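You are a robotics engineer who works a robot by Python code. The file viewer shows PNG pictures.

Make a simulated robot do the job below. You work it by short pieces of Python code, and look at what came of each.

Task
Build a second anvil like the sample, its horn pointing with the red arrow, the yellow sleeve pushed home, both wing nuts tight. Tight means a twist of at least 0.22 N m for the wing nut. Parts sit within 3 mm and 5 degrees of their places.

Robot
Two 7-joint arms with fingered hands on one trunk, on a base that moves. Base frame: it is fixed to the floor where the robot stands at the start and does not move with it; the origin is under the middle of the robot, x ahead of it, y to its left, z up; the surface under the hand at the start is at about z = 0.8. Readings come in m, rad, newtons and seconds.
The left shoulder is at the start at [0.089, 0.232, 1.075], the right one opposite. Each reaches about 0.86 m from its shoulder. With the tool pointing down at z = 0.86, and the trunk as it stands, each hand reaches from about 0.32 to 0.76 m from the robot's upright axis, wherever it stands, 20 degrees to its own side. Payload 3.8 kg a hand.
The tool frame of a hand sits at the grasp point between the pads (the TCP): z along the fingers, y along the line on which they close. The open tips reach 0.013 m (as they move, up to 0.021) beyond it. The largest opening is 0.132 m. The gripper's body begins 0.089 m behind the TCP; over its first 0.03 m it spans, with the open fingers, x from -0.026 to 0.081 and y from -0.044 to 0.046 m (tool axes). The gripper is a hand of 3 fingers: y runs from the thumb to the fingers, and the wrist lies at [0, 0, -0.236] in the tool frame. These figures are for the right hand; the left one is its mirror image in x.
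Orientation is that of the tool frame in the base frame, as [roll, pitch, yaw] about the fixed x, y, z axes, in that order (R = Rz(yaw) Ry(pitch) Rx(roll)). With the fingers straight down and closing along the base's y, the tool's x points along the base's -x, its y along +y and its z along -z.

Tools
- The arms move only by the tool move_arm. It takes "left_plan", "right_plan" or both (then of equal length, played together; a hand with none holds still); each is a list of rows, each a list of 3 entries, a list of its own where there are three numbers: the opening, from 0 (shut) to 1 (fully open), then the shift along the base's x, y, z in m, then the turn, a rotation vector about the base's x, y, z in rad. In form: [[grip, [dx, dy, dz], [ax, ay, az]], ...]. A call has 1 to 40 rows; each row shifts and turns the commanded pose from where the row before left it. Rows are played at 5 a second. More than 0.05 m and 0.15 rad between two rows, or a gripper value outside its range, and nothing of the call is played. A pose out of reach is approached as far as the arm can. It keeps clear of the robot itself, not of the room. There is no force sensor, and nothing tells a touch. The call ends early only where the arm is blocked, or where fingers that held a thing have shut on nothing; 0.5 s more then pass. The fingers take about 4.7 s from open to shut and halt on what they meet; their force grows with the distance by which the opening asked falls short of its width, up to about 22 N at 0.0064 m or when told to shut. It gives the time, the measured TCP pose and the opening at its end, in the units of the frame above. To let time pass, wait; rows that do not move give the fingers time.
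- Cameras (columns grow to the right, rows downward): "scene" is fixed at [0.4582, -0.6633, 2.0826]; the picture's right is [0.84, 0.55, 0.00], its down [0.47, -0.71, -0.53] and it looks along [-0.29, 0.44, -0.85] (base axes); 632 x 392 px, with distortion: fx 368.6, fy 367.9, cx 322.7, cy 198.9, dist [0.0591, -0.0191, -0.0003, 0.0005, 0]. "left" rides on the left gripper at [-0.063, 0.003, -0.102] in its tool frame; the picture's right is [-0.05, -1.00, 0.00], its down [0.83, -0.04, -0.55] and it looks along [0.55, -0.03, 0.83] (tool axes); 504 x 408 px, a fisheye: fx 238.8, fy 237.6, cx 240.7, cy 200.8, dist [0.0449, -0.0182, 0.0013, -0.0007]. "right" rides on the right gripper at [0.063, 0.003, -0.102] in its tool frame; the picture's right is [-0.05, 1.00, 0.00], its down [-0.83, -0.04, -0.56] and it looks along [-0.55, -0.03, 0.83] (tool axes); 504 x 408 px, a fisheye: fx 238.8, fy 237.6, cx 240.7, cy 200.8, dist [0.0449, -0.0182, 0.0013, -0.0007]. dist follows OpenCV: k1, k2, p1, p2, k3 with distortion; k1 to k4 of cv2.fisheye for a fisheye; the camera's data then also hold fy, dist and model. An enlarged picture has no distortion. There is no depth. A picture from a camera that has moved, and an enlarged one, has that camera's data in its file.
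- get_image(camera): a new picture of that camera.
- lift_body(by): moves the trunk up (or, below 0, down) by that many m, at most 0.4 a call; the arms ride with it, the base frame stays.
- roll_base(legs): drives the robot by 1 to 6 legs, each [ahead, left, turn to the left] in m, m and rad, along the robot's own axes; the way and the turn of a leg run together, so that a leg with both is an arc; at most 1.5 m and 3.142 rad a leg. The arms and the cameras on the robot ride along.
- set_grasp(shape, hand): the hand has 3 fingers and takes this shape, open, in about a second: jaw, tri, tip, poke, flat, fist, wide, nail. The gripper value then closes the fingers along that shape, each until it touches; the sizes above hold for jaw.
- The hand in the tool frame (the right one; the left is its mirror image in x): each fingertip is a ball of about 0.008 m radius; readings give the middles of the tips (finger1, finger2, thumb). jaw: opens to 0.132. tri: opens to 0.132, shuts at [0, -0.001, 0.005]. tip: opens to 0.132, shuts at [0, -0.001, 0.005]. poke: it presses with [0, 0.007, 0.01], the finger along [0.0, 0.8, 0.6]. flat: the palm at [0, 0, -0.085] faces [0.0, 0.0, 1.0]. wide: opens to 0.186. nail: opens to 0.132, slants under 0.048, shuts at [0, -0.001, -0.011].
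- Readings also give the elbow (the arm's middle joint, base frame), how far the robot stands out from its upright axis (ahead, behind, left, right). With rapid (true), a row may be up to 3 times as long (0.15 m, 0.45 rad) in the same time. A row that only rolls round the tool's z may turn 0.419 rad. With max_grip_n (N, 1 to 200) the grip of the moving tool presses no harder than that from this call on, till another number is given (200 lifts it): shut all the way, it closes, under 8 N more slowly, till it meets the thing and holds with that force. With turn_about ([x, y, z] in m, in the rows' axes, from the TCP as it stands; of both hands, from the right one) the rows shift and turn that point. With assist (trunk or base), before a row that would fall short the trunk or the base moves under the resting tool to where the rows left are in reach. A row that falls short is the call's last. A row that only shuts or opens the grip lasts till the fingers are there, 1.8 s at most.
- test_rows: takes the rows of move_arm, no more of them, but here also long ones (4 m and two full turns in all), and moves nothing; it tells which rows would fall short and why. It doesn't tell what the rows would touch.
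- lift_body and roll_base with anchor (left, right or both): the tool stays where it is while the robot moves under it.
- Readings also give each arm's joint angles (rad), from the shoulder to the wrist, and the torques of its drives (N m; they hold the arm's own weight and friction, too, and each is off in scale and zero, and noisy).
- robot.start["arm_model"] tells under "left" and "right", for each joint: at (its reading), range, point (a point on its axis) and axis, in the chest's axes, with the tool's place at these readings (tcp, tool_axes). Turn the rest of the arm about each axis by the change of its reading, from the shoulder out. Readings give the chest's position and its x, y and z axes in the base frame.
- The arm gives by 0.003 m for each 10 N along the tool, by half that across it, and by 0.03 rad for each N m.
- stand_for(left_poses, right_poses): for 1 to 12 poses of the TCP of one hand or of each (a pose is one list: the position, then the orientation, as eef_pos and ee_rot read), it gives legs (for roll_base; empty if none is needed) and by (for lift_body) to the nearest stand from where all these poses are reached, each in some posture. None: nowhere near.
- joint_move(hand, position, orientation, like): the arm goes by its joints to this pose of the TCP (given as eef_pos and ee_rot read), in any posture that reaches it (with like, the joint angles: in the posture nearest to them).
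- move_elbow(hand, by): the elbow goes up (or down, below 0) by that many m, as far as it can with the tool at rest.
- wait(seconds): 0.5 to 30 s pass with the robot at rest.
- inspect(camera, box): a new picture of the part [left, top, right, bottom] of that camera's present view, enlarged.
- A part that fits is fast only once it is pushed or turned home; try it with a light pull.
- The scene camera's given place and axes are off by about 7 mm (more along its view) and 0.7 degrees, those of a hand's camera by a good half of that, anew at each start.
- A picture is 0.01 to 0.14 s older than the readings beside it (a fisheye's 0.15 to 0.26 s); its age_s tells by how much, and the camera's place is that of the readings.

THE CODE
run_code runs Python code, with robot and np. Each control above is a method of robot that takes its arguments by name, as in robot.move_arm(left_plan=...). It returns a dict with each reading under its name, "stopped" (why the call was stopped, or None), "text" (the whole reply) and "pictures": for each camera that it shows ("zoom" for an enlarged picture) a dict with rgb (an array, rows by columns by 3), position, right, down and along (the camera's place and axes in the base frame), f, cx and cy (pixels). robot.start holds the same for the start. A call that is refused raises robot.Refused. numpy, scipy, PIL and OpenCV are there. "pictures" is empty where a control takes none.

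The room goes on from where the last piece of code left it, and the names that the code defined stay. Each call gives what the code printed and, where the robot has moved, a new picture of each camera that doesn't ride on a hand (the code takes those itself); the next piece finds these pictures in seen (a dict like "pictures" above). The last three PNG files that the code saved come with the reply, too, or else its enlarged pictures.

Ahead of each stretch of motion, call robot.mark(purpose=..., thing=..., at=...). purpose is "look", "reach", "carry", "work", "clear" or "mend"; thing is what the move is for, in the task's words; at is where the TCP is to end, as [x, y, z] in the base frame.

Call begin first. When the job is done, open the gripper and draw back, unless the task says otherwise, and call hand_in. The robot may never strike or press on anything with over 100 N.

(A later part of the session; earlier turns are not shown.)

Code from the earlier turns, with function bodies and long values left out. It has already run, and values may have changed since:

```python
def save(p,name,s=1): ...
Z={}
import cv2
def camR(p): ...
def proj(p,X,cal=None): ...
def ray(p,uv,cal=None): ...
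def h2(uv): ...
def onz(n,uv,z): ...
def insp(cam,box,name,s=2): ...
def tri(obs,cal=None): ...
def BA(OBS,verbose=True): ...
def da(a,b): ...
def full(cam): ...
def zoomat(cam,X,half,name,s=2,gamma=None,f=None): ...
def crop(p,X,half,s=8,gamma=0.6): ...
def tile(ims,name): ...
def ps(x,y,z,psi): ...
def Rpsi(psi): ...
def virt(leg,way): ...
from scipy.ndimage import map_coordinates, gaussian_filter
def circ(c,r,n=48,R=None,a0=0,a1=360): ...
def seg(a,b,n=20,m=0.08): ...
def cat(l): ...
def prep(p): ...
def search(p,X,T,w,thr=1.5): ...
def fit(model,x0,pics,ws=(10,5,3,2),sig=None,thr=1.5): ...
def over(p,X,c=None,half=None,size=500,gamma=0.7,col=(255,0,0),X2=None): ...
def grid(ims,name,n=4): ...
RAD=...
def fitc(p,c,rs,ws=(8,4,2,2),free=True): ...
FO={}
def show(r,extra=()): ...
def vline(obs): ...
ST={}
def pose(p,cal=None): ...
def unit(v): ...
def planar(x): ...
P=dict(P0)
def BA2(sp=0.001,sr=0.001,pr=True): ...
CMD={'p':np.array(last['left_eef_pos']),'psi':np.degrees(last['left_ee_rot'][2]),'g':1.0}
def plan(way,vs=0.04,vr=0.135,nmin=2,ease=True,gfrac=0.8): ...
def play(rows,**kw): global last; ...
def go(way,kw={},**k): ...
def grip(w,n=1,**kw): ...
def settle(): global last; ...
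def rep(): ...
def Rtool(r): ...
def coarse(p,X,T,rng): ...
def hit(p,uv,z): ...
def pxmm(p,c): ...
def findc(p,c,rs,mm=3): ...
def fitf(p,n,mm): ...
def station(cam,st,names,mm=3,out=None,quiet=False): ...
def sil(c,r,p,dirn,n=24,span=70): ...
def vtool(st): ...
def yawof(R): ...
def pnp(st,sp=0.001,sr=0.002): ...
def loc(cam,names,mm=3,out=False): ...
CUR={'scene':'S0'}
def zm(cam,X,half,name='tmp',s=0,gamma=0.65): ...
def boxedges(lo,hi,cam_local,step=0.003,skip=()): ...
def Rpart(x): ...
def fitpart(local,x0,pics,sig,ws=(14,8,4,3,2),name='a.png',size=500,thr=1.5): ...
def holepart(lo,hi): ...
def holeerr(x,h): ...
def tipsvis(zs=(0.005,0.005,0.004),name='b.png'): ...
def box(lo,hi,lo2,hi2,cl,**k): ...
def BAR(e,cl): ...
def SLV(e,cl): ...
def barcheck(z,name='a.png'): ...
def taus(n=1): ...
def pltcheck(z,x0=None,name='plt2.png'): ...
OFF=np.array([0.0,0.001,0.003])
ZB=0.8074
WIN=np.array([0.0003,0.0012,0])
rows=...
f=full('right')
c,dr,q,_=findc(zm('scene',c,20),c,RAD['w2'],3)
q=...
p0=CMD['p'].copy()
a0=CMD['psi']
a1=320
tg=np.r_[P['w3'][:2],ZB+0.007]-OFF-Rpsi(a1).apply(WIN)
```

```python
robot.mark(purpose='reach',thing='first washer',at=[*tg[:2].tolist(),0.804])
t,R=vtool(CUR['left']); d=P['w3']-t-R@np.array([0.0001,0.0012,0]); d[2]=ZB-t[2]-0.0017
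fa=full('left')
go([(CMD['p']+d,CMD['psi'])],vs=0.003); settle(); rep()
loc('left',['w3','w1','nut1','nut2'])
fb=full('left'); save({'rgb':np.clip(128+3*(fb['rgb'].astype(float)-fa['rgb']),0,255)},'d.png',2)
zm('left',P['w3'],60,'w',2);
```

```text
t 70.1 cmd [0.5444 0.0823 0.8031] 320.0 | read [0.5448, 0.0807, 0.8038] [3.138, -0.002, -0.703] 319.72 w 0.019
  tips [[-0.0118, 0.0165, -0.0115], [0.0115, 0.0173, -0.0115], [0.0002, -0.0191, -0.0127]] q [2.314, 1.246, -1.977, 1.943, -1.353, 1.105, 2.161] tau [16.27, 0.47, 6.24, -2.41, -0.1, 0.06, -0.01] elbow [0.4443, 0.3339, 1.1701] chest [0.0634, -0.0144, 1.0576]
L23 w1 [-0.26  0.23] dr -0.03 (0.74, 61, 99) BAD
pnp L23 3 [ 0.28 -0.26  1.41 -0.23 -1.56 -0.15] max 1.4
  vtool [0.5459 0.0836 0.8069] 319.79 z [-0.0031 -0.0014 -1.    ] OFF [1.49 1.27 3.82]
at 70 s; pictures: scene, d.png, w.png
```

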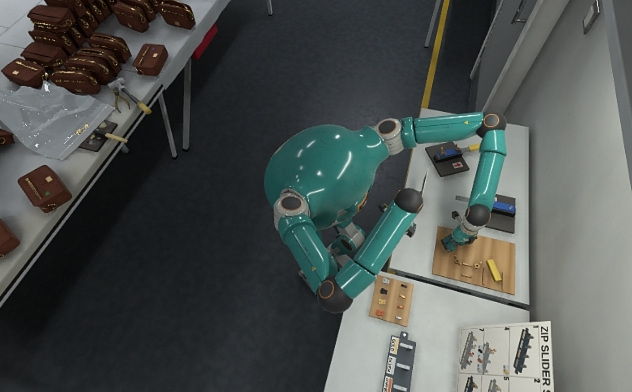

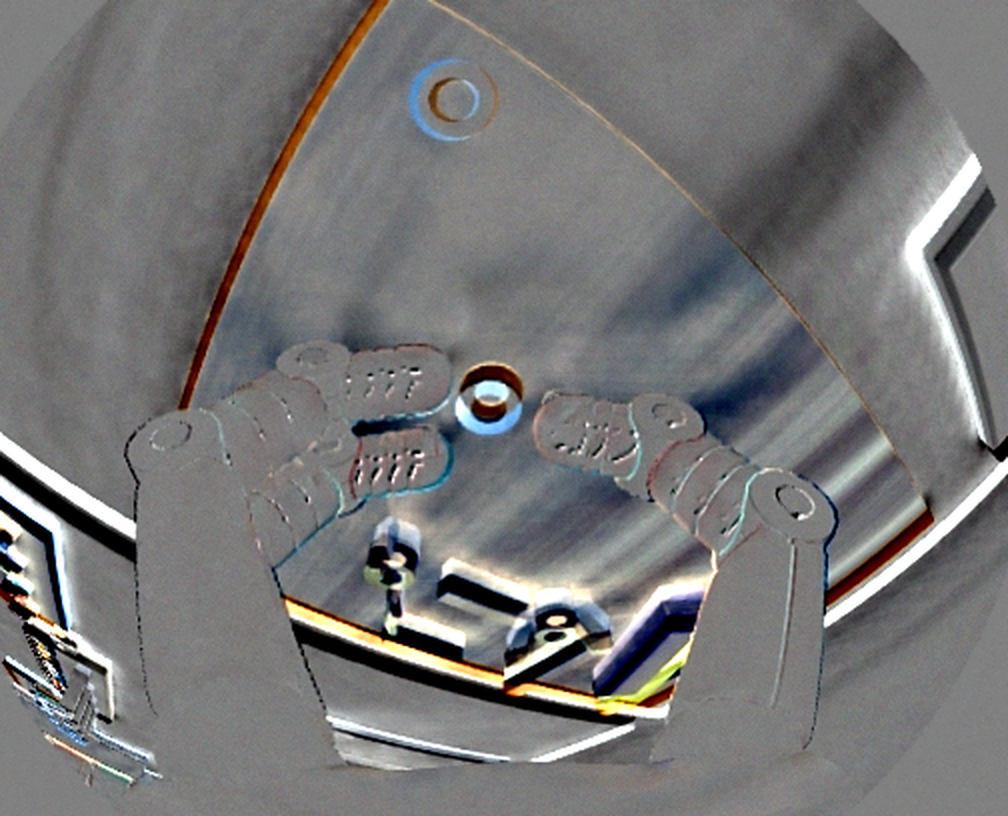

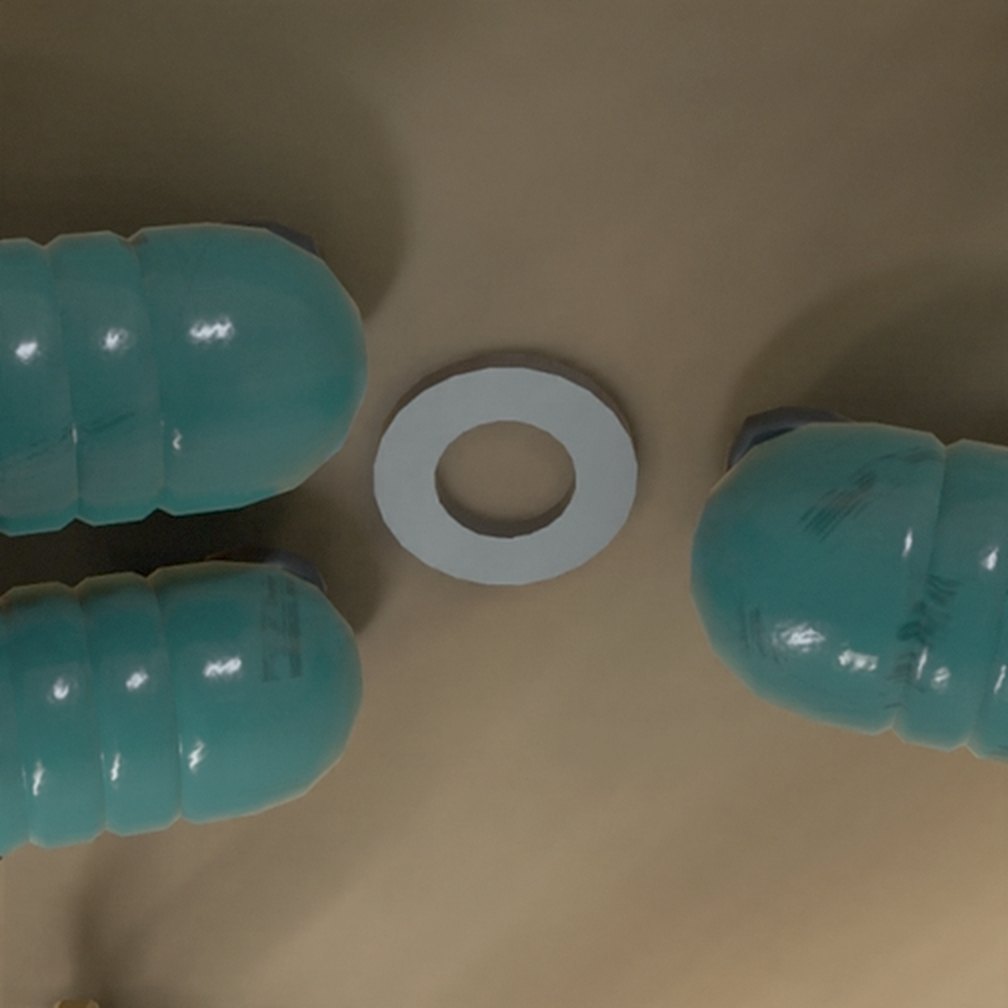

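```python
grip(0,max_grip_n=5); rep(); settle(); rep()
zm('left',P['w3'],60,'w',2);
```

```text
t 71.6 cmd [0.5444 0.0823 0.8031] 320.0 | read [0.5454, 0.0814, 0.804] [3.14, 0.0, -0.703] 319.72 w 0.004
  tips [[-0.0124, 0.008, -0.0107], [0.0116, 0.0096, -0.0107], [0.0003, -0.0135, -0.0129]] q [2.314, 1.246, -1.977, 1.943, -1.354, 1.107, 2.161] tau [15.72, 0.49, 6.27, -1.69, 0.21, -0.2, 0.01] elbow [0.4443, 0.3339, 1.1701] chest [0.0636, -0.0143, 1.0576]
t 72.1 cmd [0.5444 0.0823 0.8031] 320.0 | read [0.5455, 0.0814, 0.8041] [-3.141, 0.002, -0.702] 319.78 w 0.0038
  tips [[-0.0124, 0.008, -0.0107], [0.0116, 0.0096, -0.0107], [0.0003, -0.0135, -0.0129]] q [2.314, 1.246, -1.977, 1.943, -1.354, 1.108, 2.161] tau [15.95, 0.21, 6.24, -1.53, 0.21, -0.21, 0.02] elbow [0.4443, 0.3339, 1.1701] chest [0.0635, -0.0143, 1.0576]
at 72 s; pictures: scene, w.png
```

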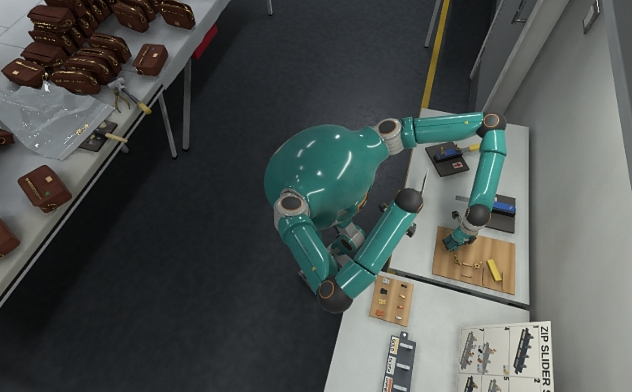

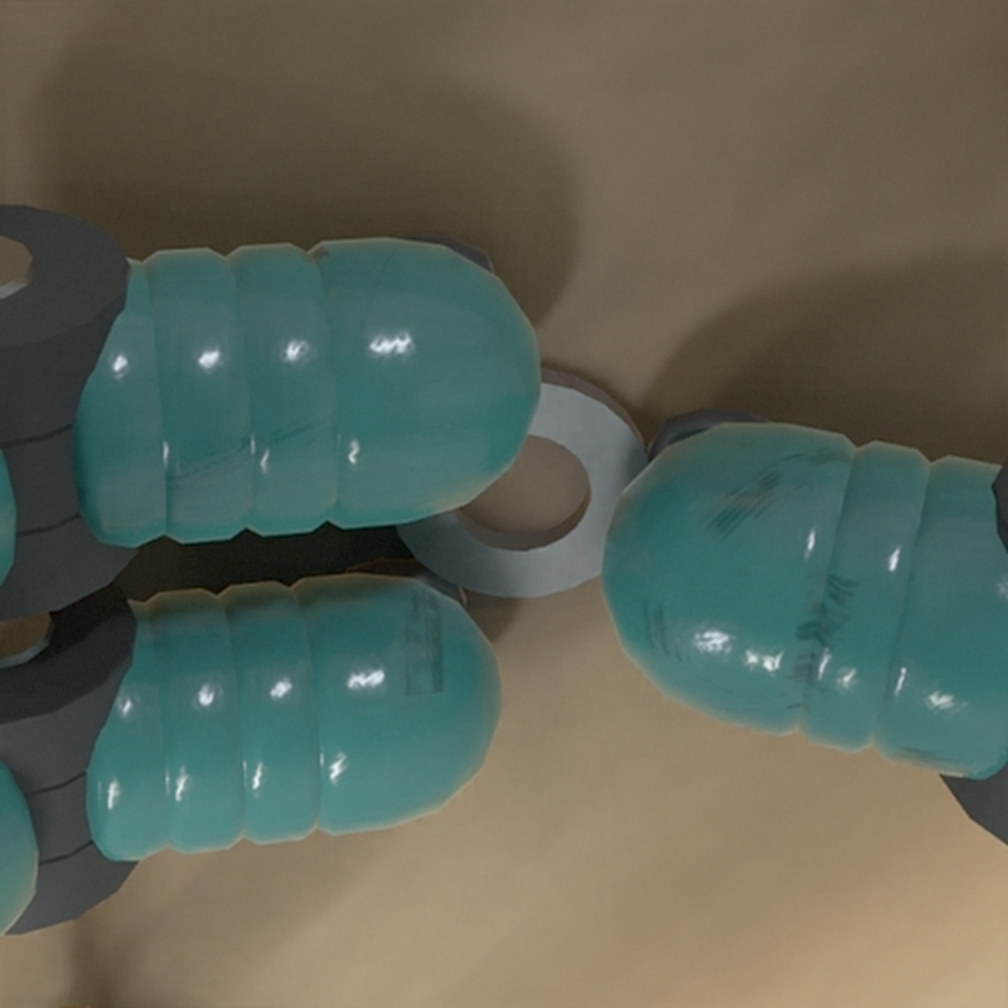

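```python
robot.mark(purpose='carry',thing='first washer',at=[*P['studF'][:2].tolist(),0.853])
play([[0,[0,0,0.004],[0,0,0]],[0,[0,0,0.008],[0,0,0]],[0,[0,0,0.004],[0,0,0]]]); settle(); rep()
loc('left',['w1','nut1','nut2'])
t,R=vtool(CUR['left']); zm('left',t+[0,0,0.004],60,'w',2);
```

```text
t 73.7 cmd [0.5444 0.0823 0.8191] 320.0 | read [0.5439, 0.0815, 0.8199] [3.141, 0.002, -0.702] 319.78 w 0.0031
  tips [[-0.0124, 0.008, -0.0107], [0.0116, 0.0096, -0.0107], [0.0004, -0.0126, -0.0106]] q [2.339, 1.262, -1.962, 1.946, -1.33, 1.141, 2.152] tau [17.5, 0.32, 7.39, -2.29, 0.03, -0.08, 0.02] elbow [0.4375, 0.3361, 1.1753] chest [0.0637, -0.0143, 1.0576]
pnp L24 3 [ 0.    0.28  1.42 -0.43  0.28  0.06] max 1.4
  vtool [0.5458 0.0841 0.8221] 319.81 z [-0.0039  0.0013 -1.    ] OFF [1.35 1.79 2.99]
at 74 s; pictures: scene, w.png
```

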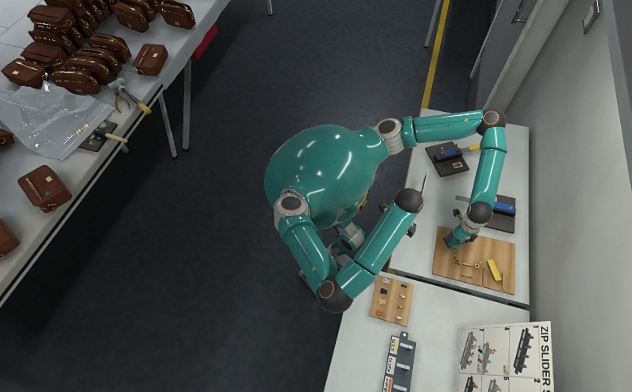

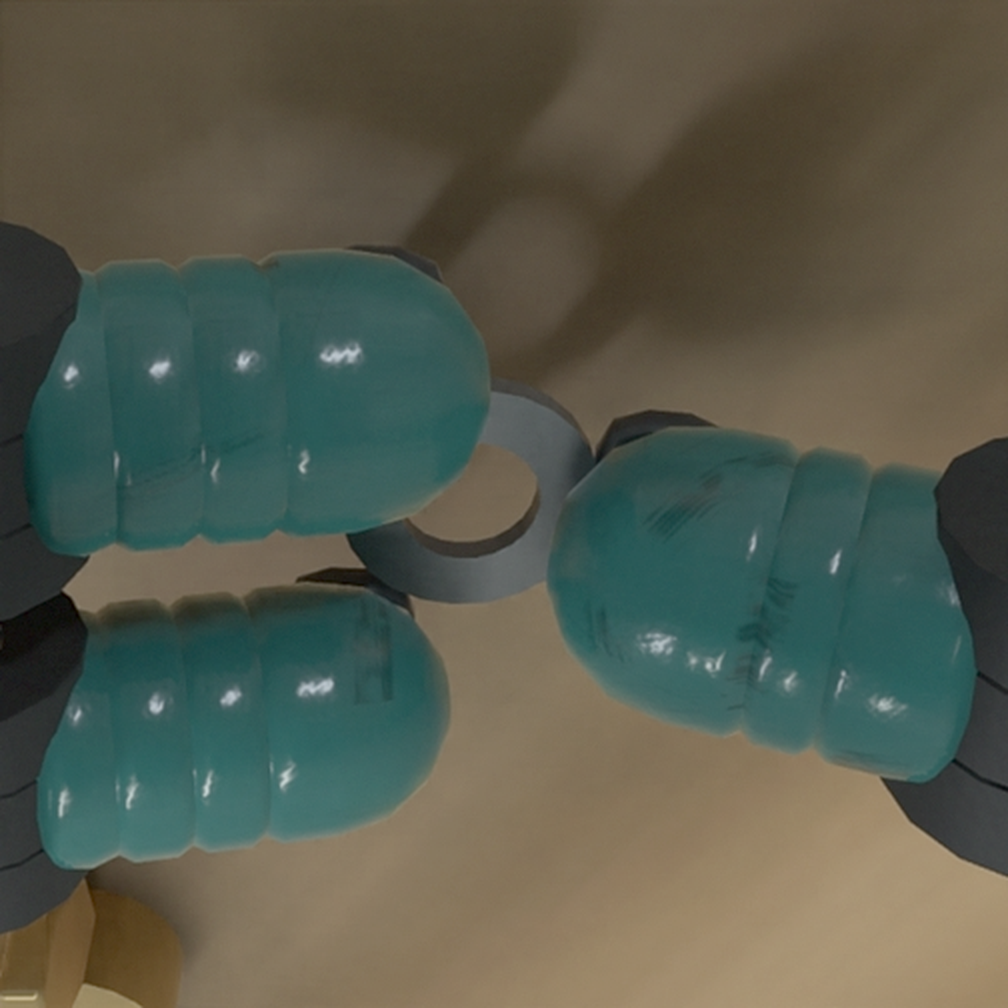

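```python
_search=search
def tealmask(p):
    if 'teal' not in p:
        a=gaussian_filter(p['rgb'].astype(float),(1.5,1.5,0)); m=(a[...,1]>1.35*a[...,0]+3)&(a[...,2]<1.25*a[...,1])
        m=cv2.morphologyEx(m.astype(np.uint8),cv2.MORPH_OPEN,np.ones((5,5),np.uint8))
        p['teal']=cv2.dilate(cv2.morphologyEx(m,cv2.MORPH_CLOSE,np.ones((15,15),np.uint8)),np.ones((9,9),np.uint8))>0
    return p['teal']
def search(p,X,T,w,thr=1.5):
    U,n,ok=_search(p,X,T,w,thr); m=tealmask(p); H,W=m.shape
    for u in (U,proj(p,X)): ok&=~m[np.clip(u[:,1].round().astype(int),0,H-1),np.clip(u[:,0].round().astype(int),0,W-1)]
    return U,n,ok
def WSH(e,cl):
    a=np.degrees(np.arctan2(cl[1],cl[0]))
    return cat([circ([0,0,0],.008,72),circ([0,0,0],.0042,48),circ([0,0,-.0016],.008,16,None,a-55,a+55),circ([0,0,-.0016],.0042,14,None,a+130,a+230)])
def WSH0(e,cl): return cat([circ([0,0,0],.008,72),circ([0,0,0],.0042,48)])
def washer_in_hand(name='wf.png',extra=()):
    t,R=vtool(CUR['left']); c=t+R@[0.0,0.0,-0.0044]; p=zm('left',c,34)
    c,_,_,_=findc(p,c,[.0042,.008],2.5)
    x=fitpart(WSH,[*c,0,0,0],[p]+[zm(k,c,10) for k in extra],[.005,.005,.0003,.05,.05,1e-4],ws=(4,3,2,2),name=name,thr=1.0)
    inh=R.T@(x[:3]-t); print('in hand',inh*1e3); return x,inh
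xw,inh=washer_in_hand()
OFF=np.array([0.0008,0.0008,0.0027]); a0=CMD['psi']; p0=CMD['p'].copy()
tg=P['studF']+[0,0,0.0016+0.005]-OFF-Rpsi(a0).apply(inh)
go([(p0+[0.004,0.01,0.025],a0),([0.60,0.20,0.88],a0),(tg+[-0.008,-0.018,0.012],a0),(tg+[0,0,0.003],a0)],vs=0.022); go([(tg,a0)],vs=0.002,ease=False)
settle(); rep()
f=full('left'); save(f,'left.png',2)
```

```text
fit [0.5453 0.0826 0.8265] rpy [-3.35  4.54  0.  ] extra [] (0.6, 67, 90)
in hand [ 0.5995  1.5072 -4.4147]
t 78.1 cmd [0.6526 0.3149 0.8634] 320.0 | read [0.6528, 0.3145, 0.863] [-3.138, 0.0, -0.704] 319.66 w 0.0033
  tips [[-0.0124, 0.008, -0.0107], [0.0116, 0.0096, -0.0107], [0.0004, -0.0126, -0.0106]] q [2.306, 1.593, -1.995, 1.47, -1.223, 1.333, 1.354] tau [14.98, -1.17, 7.65, -2.79, 0.02, -0.08, 0.02] elbow [0.3827, 0.4265, 1.1602] chest [0.0637, -0.0143, 1.0575]
at 78 s; pictures: scene, wf.png, left.png
```

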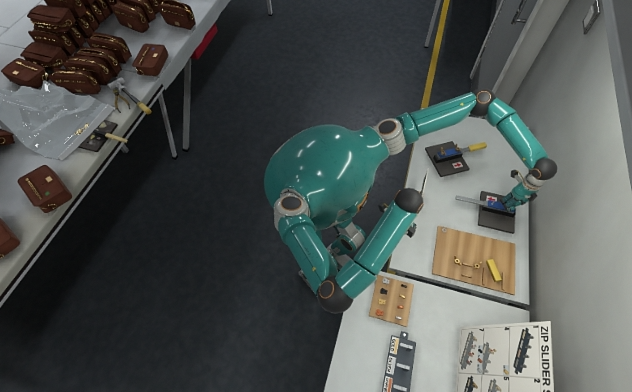

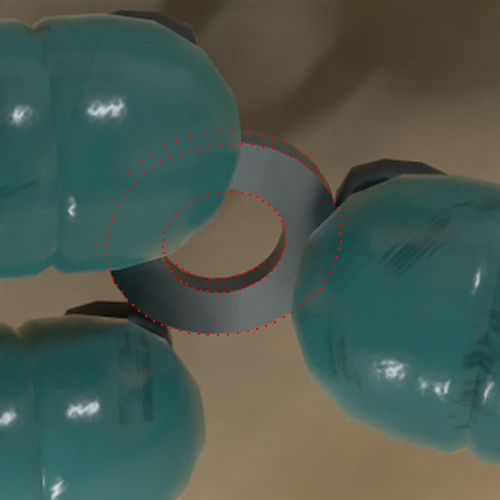

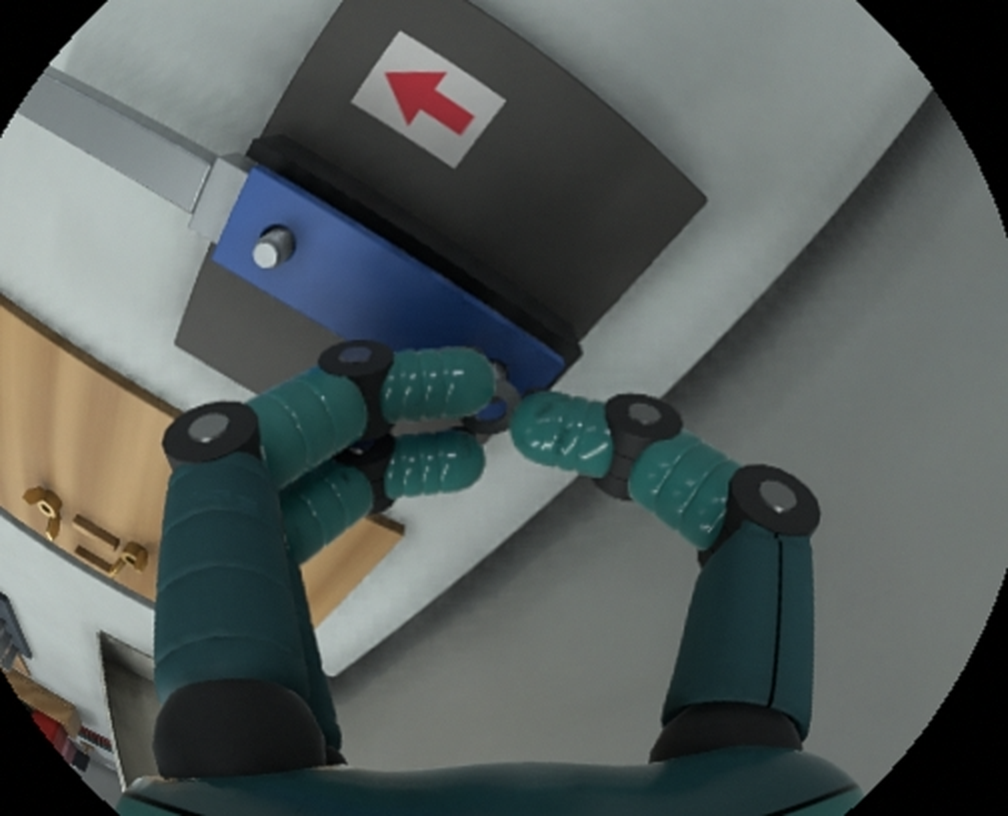

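```python
loc('left',['studN','ar1','ar2','ar3','ar4','nut1'],out='l'); loc('right',['ar1','w1','studN'],mm=1.5)
xw,inh=washer_in_hand('wf2.png')
e=xw[:3]-[0,0,0.0016]-P['studF']; print('err',e*1e3)
ims=[]
for cam in ('right','scene','left'):
    p=zm(cam,xw[:3],10 if cam!='left' else 34); X,_=WSH0(0,0)
    ims.append(over(p,X[::2]@Rpart(xw).T+xw[:3],xw[:3],int(pxmm(p,xw[:3])*16),550,gamma=0.55,X2=circ(P['studF'],.003,24)[0]))
grid(ims,'v.png')
```

```text
pnp L25 6 [-0.94  0.59  1.83 -1.79  0.44  0.97] max 1.8
  vtool [0.6533 0.3151 0.8664] 319.76 z [ 0.0018  0.002  -1.    ] OFF [0.68 0.21 2.96]
pnp R11 3 [ 0.73 -0.66  0.2  -0.09  0.36  0.14] max 0.7
fit [0.6528 0.3136 0.8708] rpy [-3.45  4.46  0.  ] extra [] (0.44, 62, 85)
in hand [ 0.632   1.4815 -4.3694]
err [-0.0892 -0.5985  5.2133]
at 78 s; pictures: l.png, wf2.png, v.png
```

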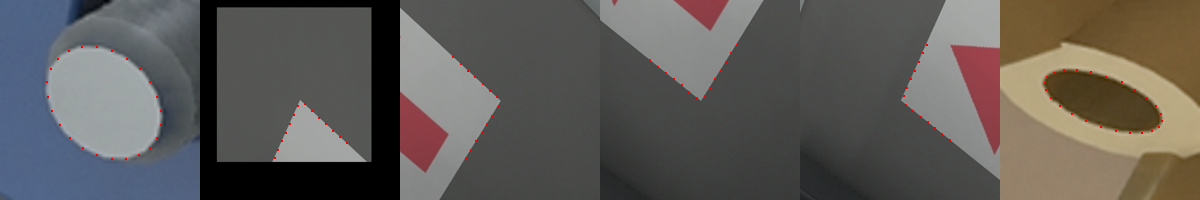

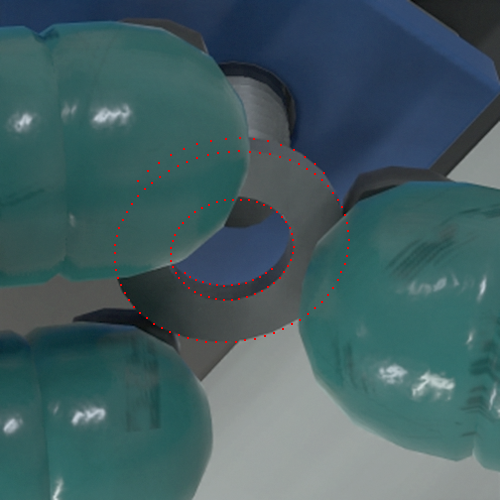

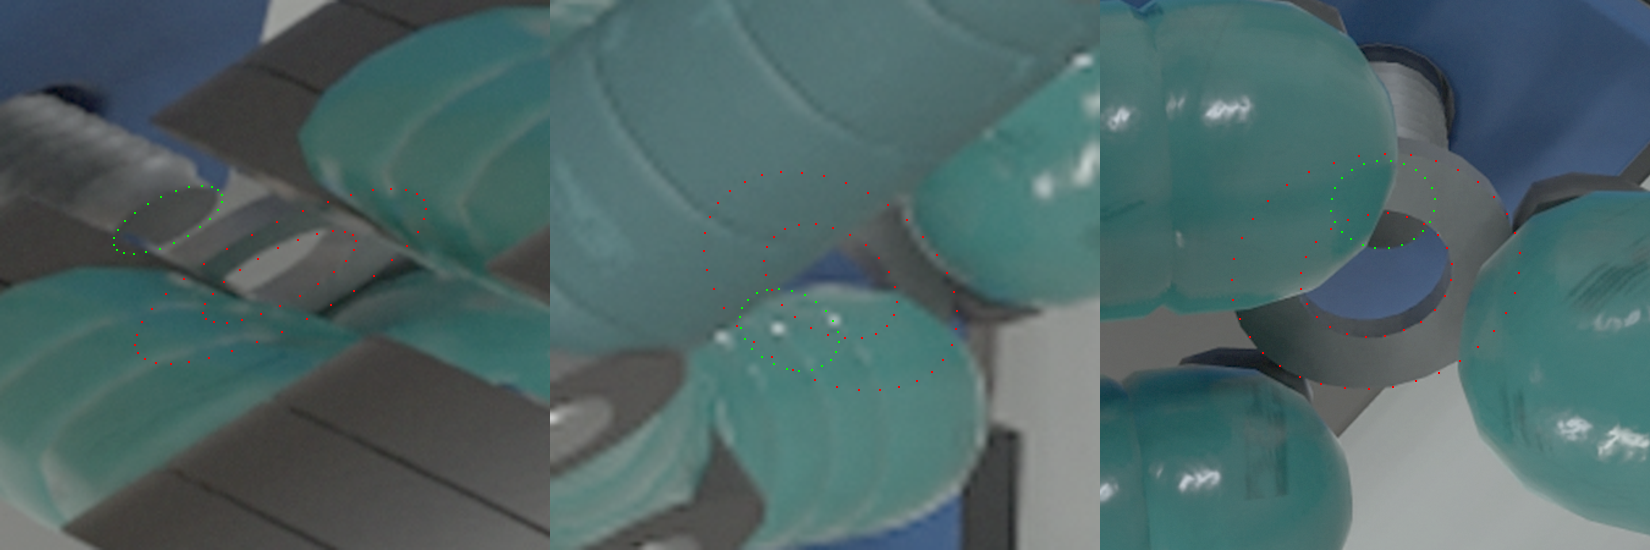

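```python
def washer2(x0,name='wf3.png',ws=(8,5,3,2,2)):
    t,R=vtool(CUR['left']); pics=[zm('left',x0[:3],34),zm('right',x0[:3],10)]
    x=fitpart(WSH,x0,pics,[.005,.005,.003,.1,.1,1e-4],ws=ws,name=None,thr=1.0)
    X,_=WSH0(0,0)
    grid([over(p,X@Rpart(x).T+x[:3],x[:3],int(pxmm(p,x[:3])*13),650,gamma=0.55,X2=np.vstack([circ(P[k],.003,36)[0] for k in ('studF','studN')])) for p in pics],name)
    inh=R.T@(x[:3]-t); print('in hand',inh*1e3); return x,inh
x0=xw.copy(); x0[:3]+=unit(xw[:3]-ST[CUR['left']][0])*0.0013
xw,inh=washer2(x0); print('err',(xw[:3]-[0,0,0.0016]-P['studF'])*1e3)
```

```text
fit [0.6537 0.3132 0.8696] rpy [-8.77  7.56 -0.  ] extra [] (0.71, 82, 144)
in hand [ 1.5213  1.2155 -3.1996]
err [ 0.7636 -0.9675  4.0443]
at 78 s; pictures: wf3.png
```

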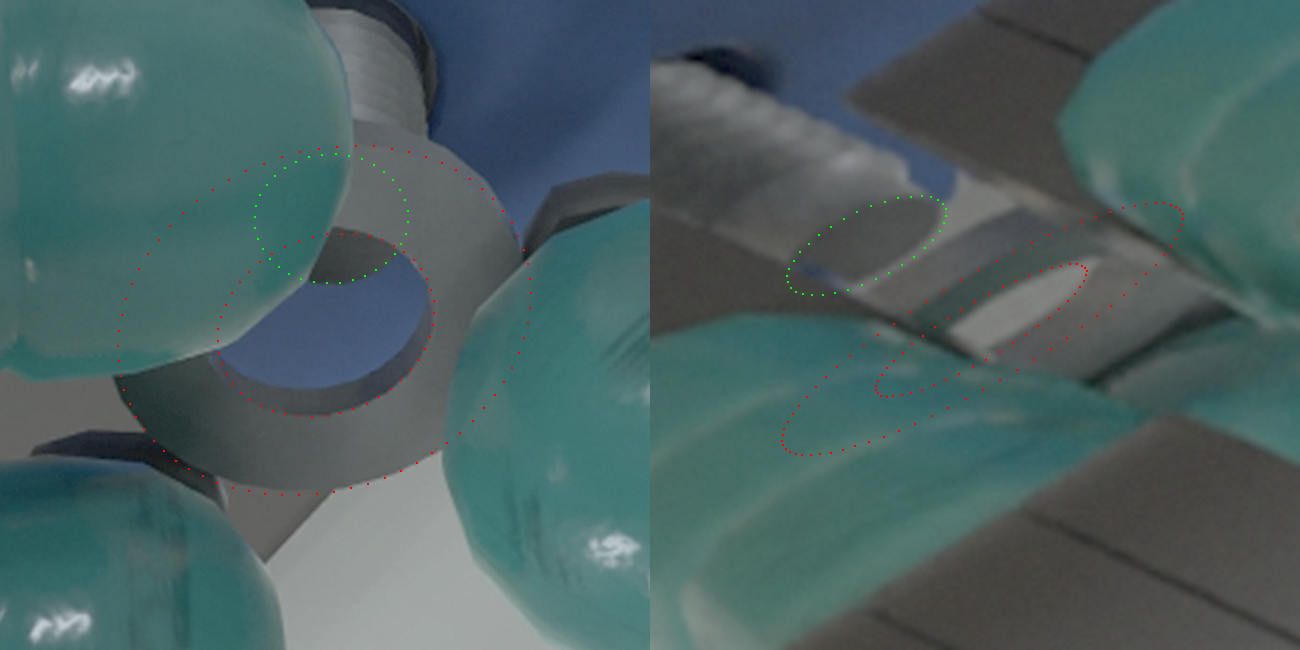

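```python
x0,_=washer_in_hand(None); x0[:3]+=unit(x0[:3]-ST[CUR['left']][0])*0.0005
xw,inh=washer2(x0,ws=(3,2,2,2)); print('err',(xw[:3]-[0,0,0.0016]-P['studF'])*1e3)
```

```text
fit [0.6528 0.3136 0.8707] rpy [-3.79  4.76 -0.  ] extra [] (0.52, 62, 85)
in hand [ 0.6524  1.4741 -4.3553]
fit [0.6528 0.3136 0.8707] rpy [-3.35  4.18 -0.  ] extra [] (0.5, 106, 144)
in hand [ 0.6599  1.4916 -4.3118]
err [-0.0743 -0.6241  5.1557]
at 78 s; pictures: wf3.png
```

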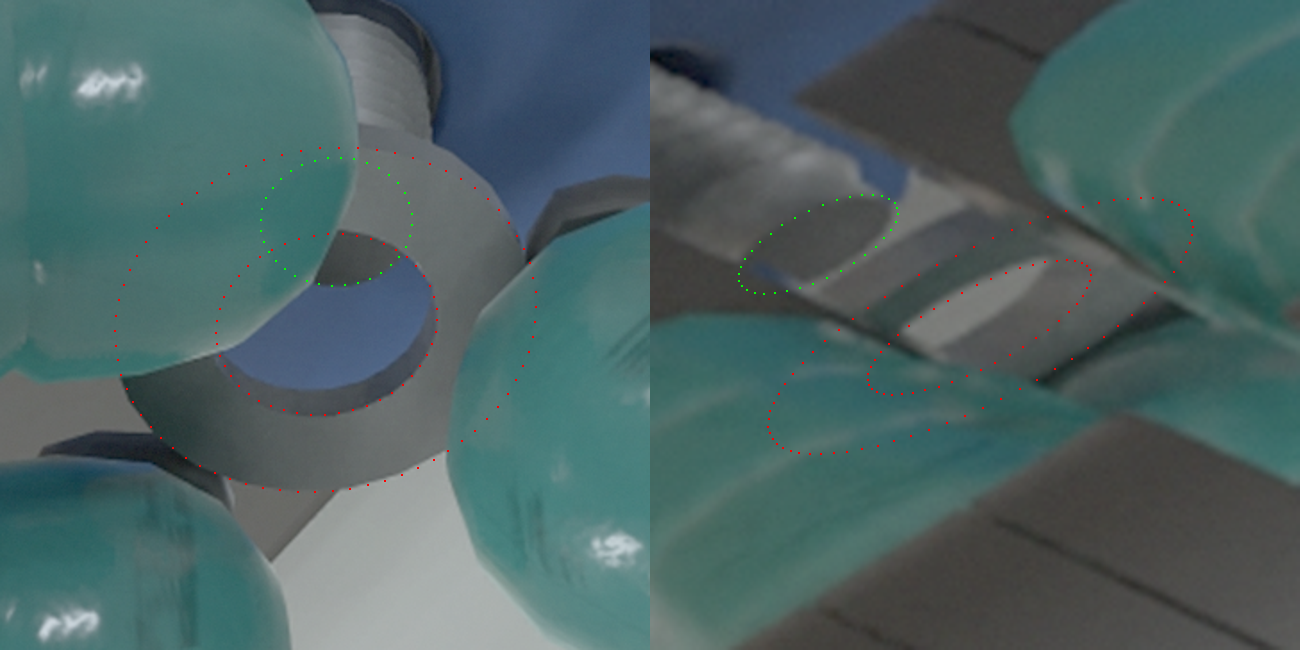

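```python
e=xw[:3]-Rpart(xw)[:,2]*0.0008-P['studF']; p0=CMD['p']-[e[0],e[1],0]
go([(p0-[0,0,0.002],CMD['psi']),(p0-[0,0,0.0068],CMD['psi'])],vs=0.002); settle(); rep()
loc('left',['studN','ar1','ar2','ar3','ar4','nut1']); loc('right',['ar1','w1','studN'],mm=1.5)
t,R=vtool(CUR['left']); x0=xw.copy(); x0[:3]=t+R@inh
xw,inh=washer2(x0,'wf4.png',ws=(3,2,2,2)); print('err',(xw[:3]-Rpart(xw)[:,2]*0.0008-P['studF'])*1e3)
```

```text
t 79.9 cmd [0.6527 0.3156 0.8566] 320.0 | read [0.6537, 0.3159, 0.8575] [-3.138, 0.0, -0.704] 319.66 w 0.0033
  tips [[-0.0124, 0.008, -0.0107], [0.0116, 0.0096, -0.0107], [0.0004, -0.0126, -0.0106]] q [2.29, 1.59, -1.997, 1.468, -1.225, 1.314, 1.351] tau [15.37, -0.88, 7.59, -2.74, 0.02, -0.08, 0.01] elbow [0.3811, 0.4244, 1.1557] chest [0.0637, -0.0143, 1.0575]
pnp L26 6 [ 0.36 -0.44  0.55 -0.39  0.3  -0.28] max 0.9
  vtool [0.6536 0.3164 0.8589] 319.76 z [ 0.0024  0.0019 -1.    ] OFF [0.91 0.79 2.31]
pnp R12 3 [ 0.73 -0.68  0.2  -0.1   0.39  0.17] max 0.7
fit [0.6532 0.3148 0.8632] rpy [-2.86  3.5   0.  ] extra [] (0.6, 91, 130)
in hand [ 0.6705  1.4991 -4.258 ]
err [ 0.238   0.5783 -1.5458]
at 80 s; pictures: scene, wf4.png
```

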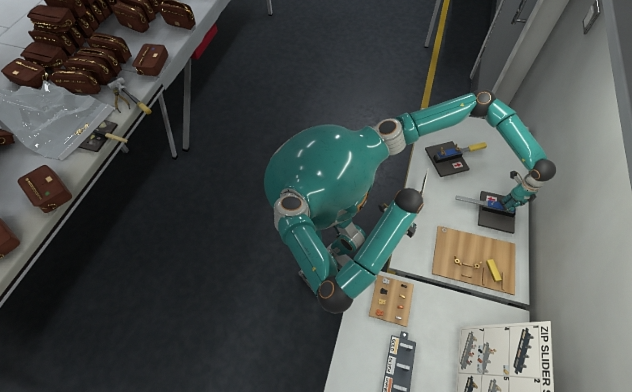

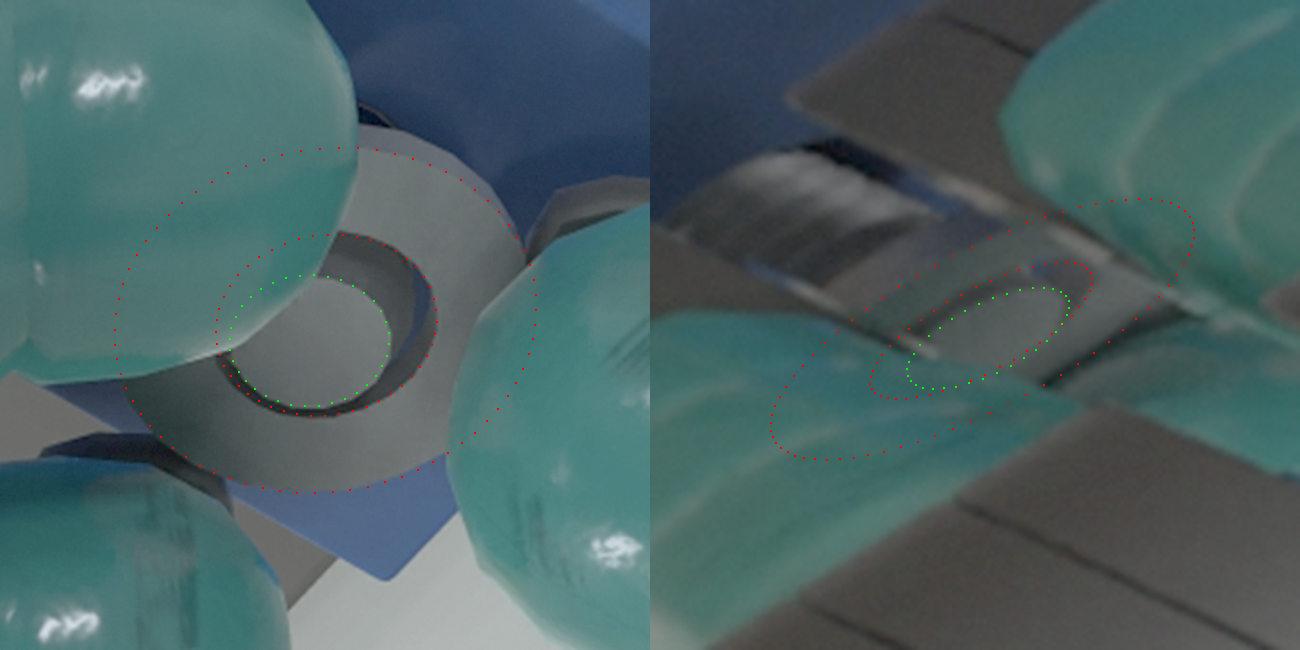

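```python
p0=CMD['p']-[0.0002,0.0005,0]
go([(p0-[0,0,0.0003],CMD['psi']),(p0-[0,0,0.0055],CMD['psi'])],vs=0.0012); settle(); rep()
loc('left',['studN','ar2','ar3','ar4','nut1','studF'],mm=2); loc('right',['ar1','w1','studN'],mm=1.5)
t,R=vtool(CUR['left']); x0=xw.copy(); x0[:3]=t+R@inh
xw,inh=washer2(x0,'wf5.png',ws=(5,3,2,2,2)); print('err',(xw[:3]-Rpart(xw)[:,2]*0.0008-P['studF'])*1e3)
```

```text
t 81.9 cmd [0.6525 0.3151 0.8511] 320.0 | read [0.6524, 0.3157, 0.8513] [-3.138, 0.0, -0.704] 319.66 w 0.0033
  tips [[-0.0124, 0.008, -0.0107], [0.0116, 0.0096, -0.0107], [0.0004, -0.0126, -0.0106]] q [2.279, 1.59, -1.998, 1.473, -1.227, 1.302, 1.354] tau [15.07, -0.82, 7.58, -2.61, 0.04, -0.05, 0.0] elbow [0.3826, 0.4252, 1.158] chest [0.0637, -0.0143, 1.0575]
pnp L27 6 [-0.37  0.61  0.39 -1.46  0.5  -0.78] max 0.7
  vtool [0.6531 0.3158 0.8538] 319.76 z [ 0.0021  0.0018 -1.    ] OFF [0.55 0.74 2.64]
pnp R13 3 [ 0.74 -0.66  0.18 -0.08  0.38  0.16] max 0.7
fit [0.6528 0.3142 0.8579] rpy [-4.22  5.14  0.  ] extra [] (0.52, 76, 121)
in hand [ 0.792   1.424  -4.0987]
err [-0.2031 -0.0169 -6.8701]
at 82 s; pictures: scene, wf5.png
```

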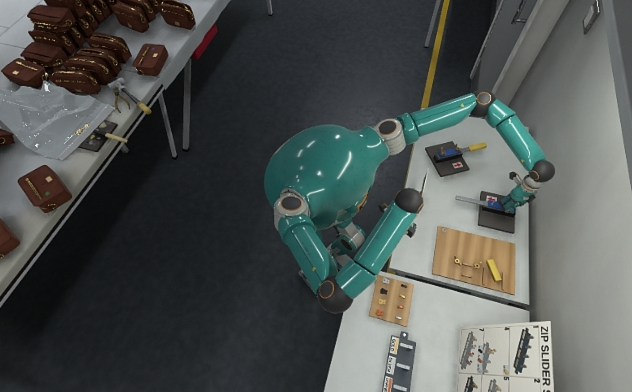

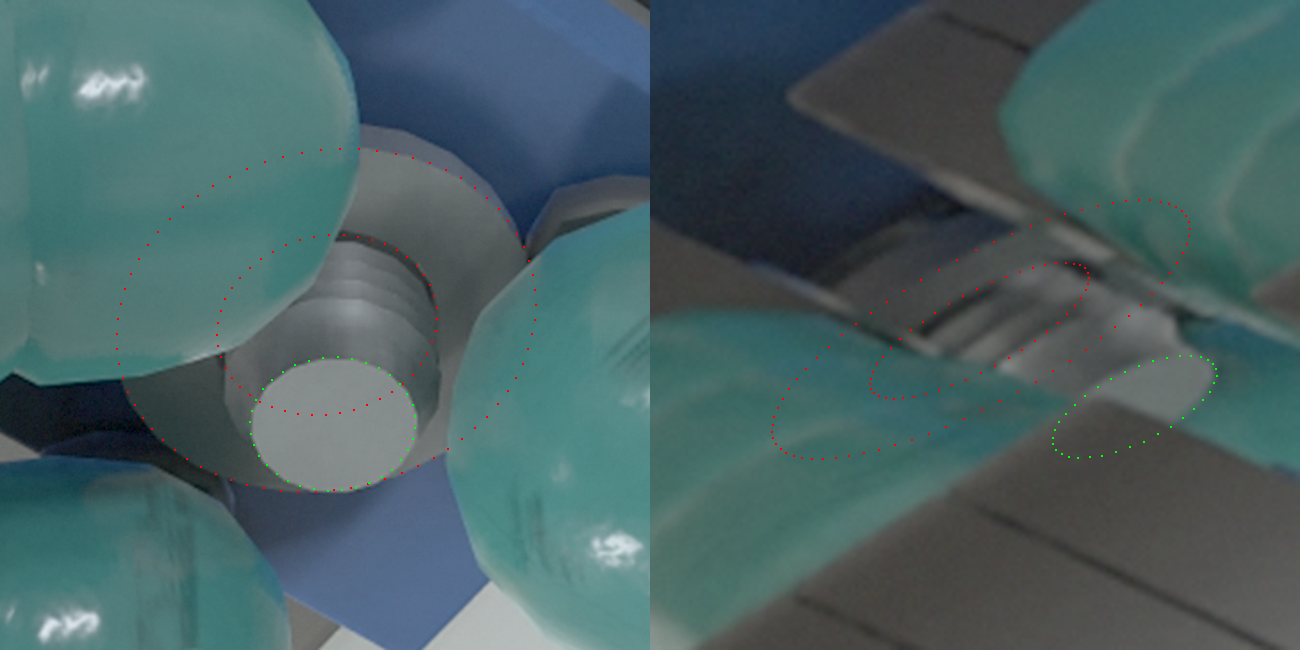

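```python
robot.mark(purpose='clear',thing='first washer',at=(CMD['p']+[0,0,0.025]).tolist())
grip(0.019)
OFF=np.array([0.001,0.001,0.0027]); p0=CMD['p'].copy(); a0=CMD['psi']; a1=312
tg=np.r_[P['w1'][:2],ZB+0.007]-OFF-Rpsi(a1).apply([0.0004,0.0014,0])
robot.mark(purpose='reach',thing='second washer',at=[*tg[:2].tolist(),0.804])
rows=plan([(p0+[0,0,0.018],a0),(p0+[-0.02,-0.03,0.028],a0-1),(tg+[0.014,0.016,0.028],a1+1),(tg+[0,0,0.008],a1)],vs=0.025)
rows+=[[rows[-1][0],[0,0,-0.005],[0,0,0]],[rows[-1][0],[0,0,-0.003],[0,0,0]]]
play(rows); settle(); rep()
loc('left',['w1','nut1','nut2'],out='l'); loc('right',['ar1','studF','studN'],mm=1.5)
zm('left',P['w1'],75,'w',2); zm('right',P['studF'],10,'r',1.5);
```

```text
t 86.9 cmd [0.4844 0.1187 0.8117] 312.0 | read [0.4843, 0.1174, 0.8108] [-3.139, -0.003, -0.838] 311.99 w 0.019
  tips [[-0.012, 0.0173, -0.0112], [0.0116, 0.0184, -0.0109], [0.0002, -0.0189, -0.0125]] q [2.351, 1.422, -1.995, 2.22, -1.457, 1.126, 2.155] tau [15.37, 0.27, 6.94, -1.63, 0.03, -0.08, 0.02] elbow [0.4145, 0.3801, 1.1729] chest [0.0638, -0.0144, 1.057]
L28 nut1 [-3.06  2.45] dr -0.04 (0.19, 30, 36) BAD
pnp L28 2 [ 0.26  0.34  1.57 -0.58 -1.43  0.16] max 1.6
  vtool [0.4862 0.12   0.8136] 312.06 z [ 0.0027 -0.001  -1.    ] OFF [1.74 1.26 1.88]
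R14 studF [-0.51 -1.96] dr 0.23 (0.46, 11, 14) BAD
R14 studN [-1.25  0.98] dr 1.99 (0.97, 17, 33) BAD
pnp R14 1 [-0.77  0.08 -0.47 -0.77  1.5   1.58] max 0.8
at 87 s; pictures: scene, l.png, w.png, r.png
```

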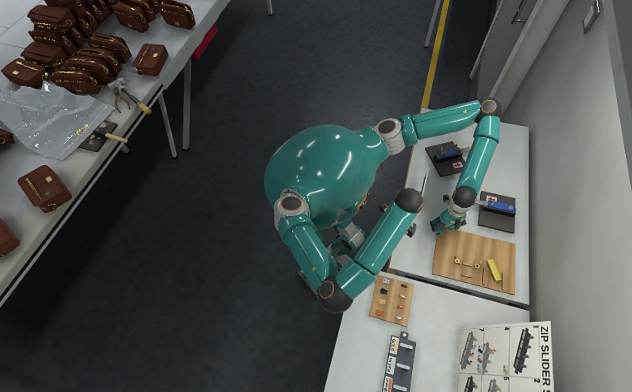

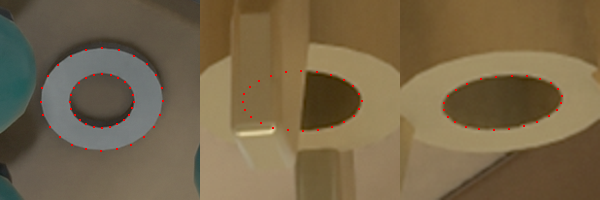

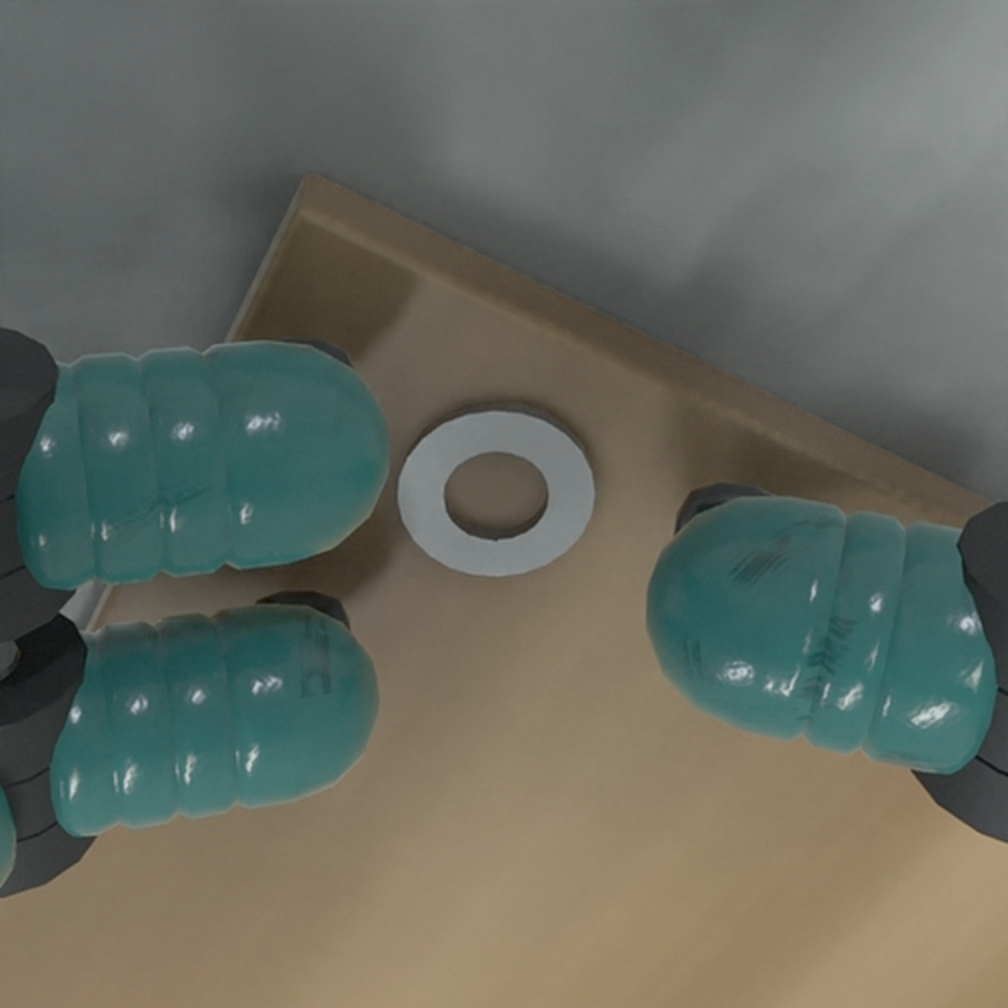

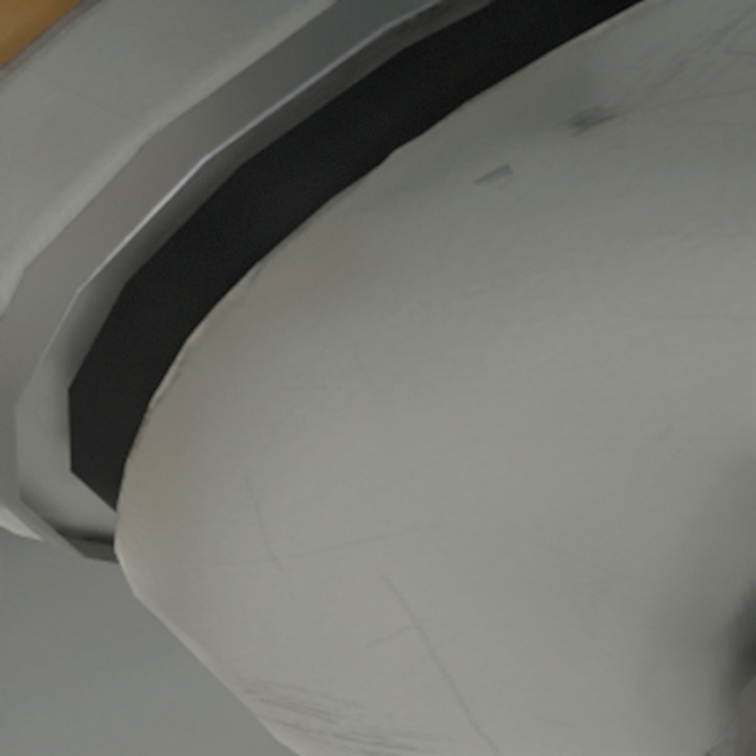

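```python
FO.pop('R14')
t,R=vtool(CUR['left']); print(R.T@(P['w1']-t)); d=P['w1']-t-R@np.array([0.0002,0.0012,0]); d[2]=0.8033-CMD['p'][2]
fa=full('left')
go([(CMD['p']+d,CMD['psi'])],vs=0.003); settle(); rep()
loc('left',['w1','nut2'])
fb=full('left'); save({'rgb':np.clip(128+3*(fb['rgb'].astype(float)-fa['rgb']),0,255)},'d.png',1.5)
zm('left',P['w1'],60,'w',1.5); zm('scene',P['studF'],12,'s',1.5);
```

```text
[0.0001 0.0021 0.0017]
t 88.9 cmd [0.4837 0.1182 0.8033] 312.0 | read [0.4841, 0.1165, 0.8042] [-3.138, -0.005, -0.838] 311.99 w 0.0188
  tips [[-0.012, 0.0173, -0.0112], [0.0117, 0.0173, -0.0105], [0.0001, -0.0175, -0.0111]] q [2.335, 1.415, -1.997, 2.218, -1.475, 1.112, 2.164] tau [13.33, -0.19, 5.95, -1.35, 0.05, -0.26, 0.03] elbow [0.414, 0.3814, 1.1693] chest [0.0636, -0.0143, 1.057]
pnp L29 2 [ 0.11  0.47  0.55 -0.21 -0.83 -0.5 ] max 0.6
  vtool [0.4861 0.1193 0.8069] 312.07 z [ 0.005  -0.0024 -1.    ] OFF [2.39 1.1  3.63]
at 89 s; pictures: scene, d.png, w.png, s.png
```

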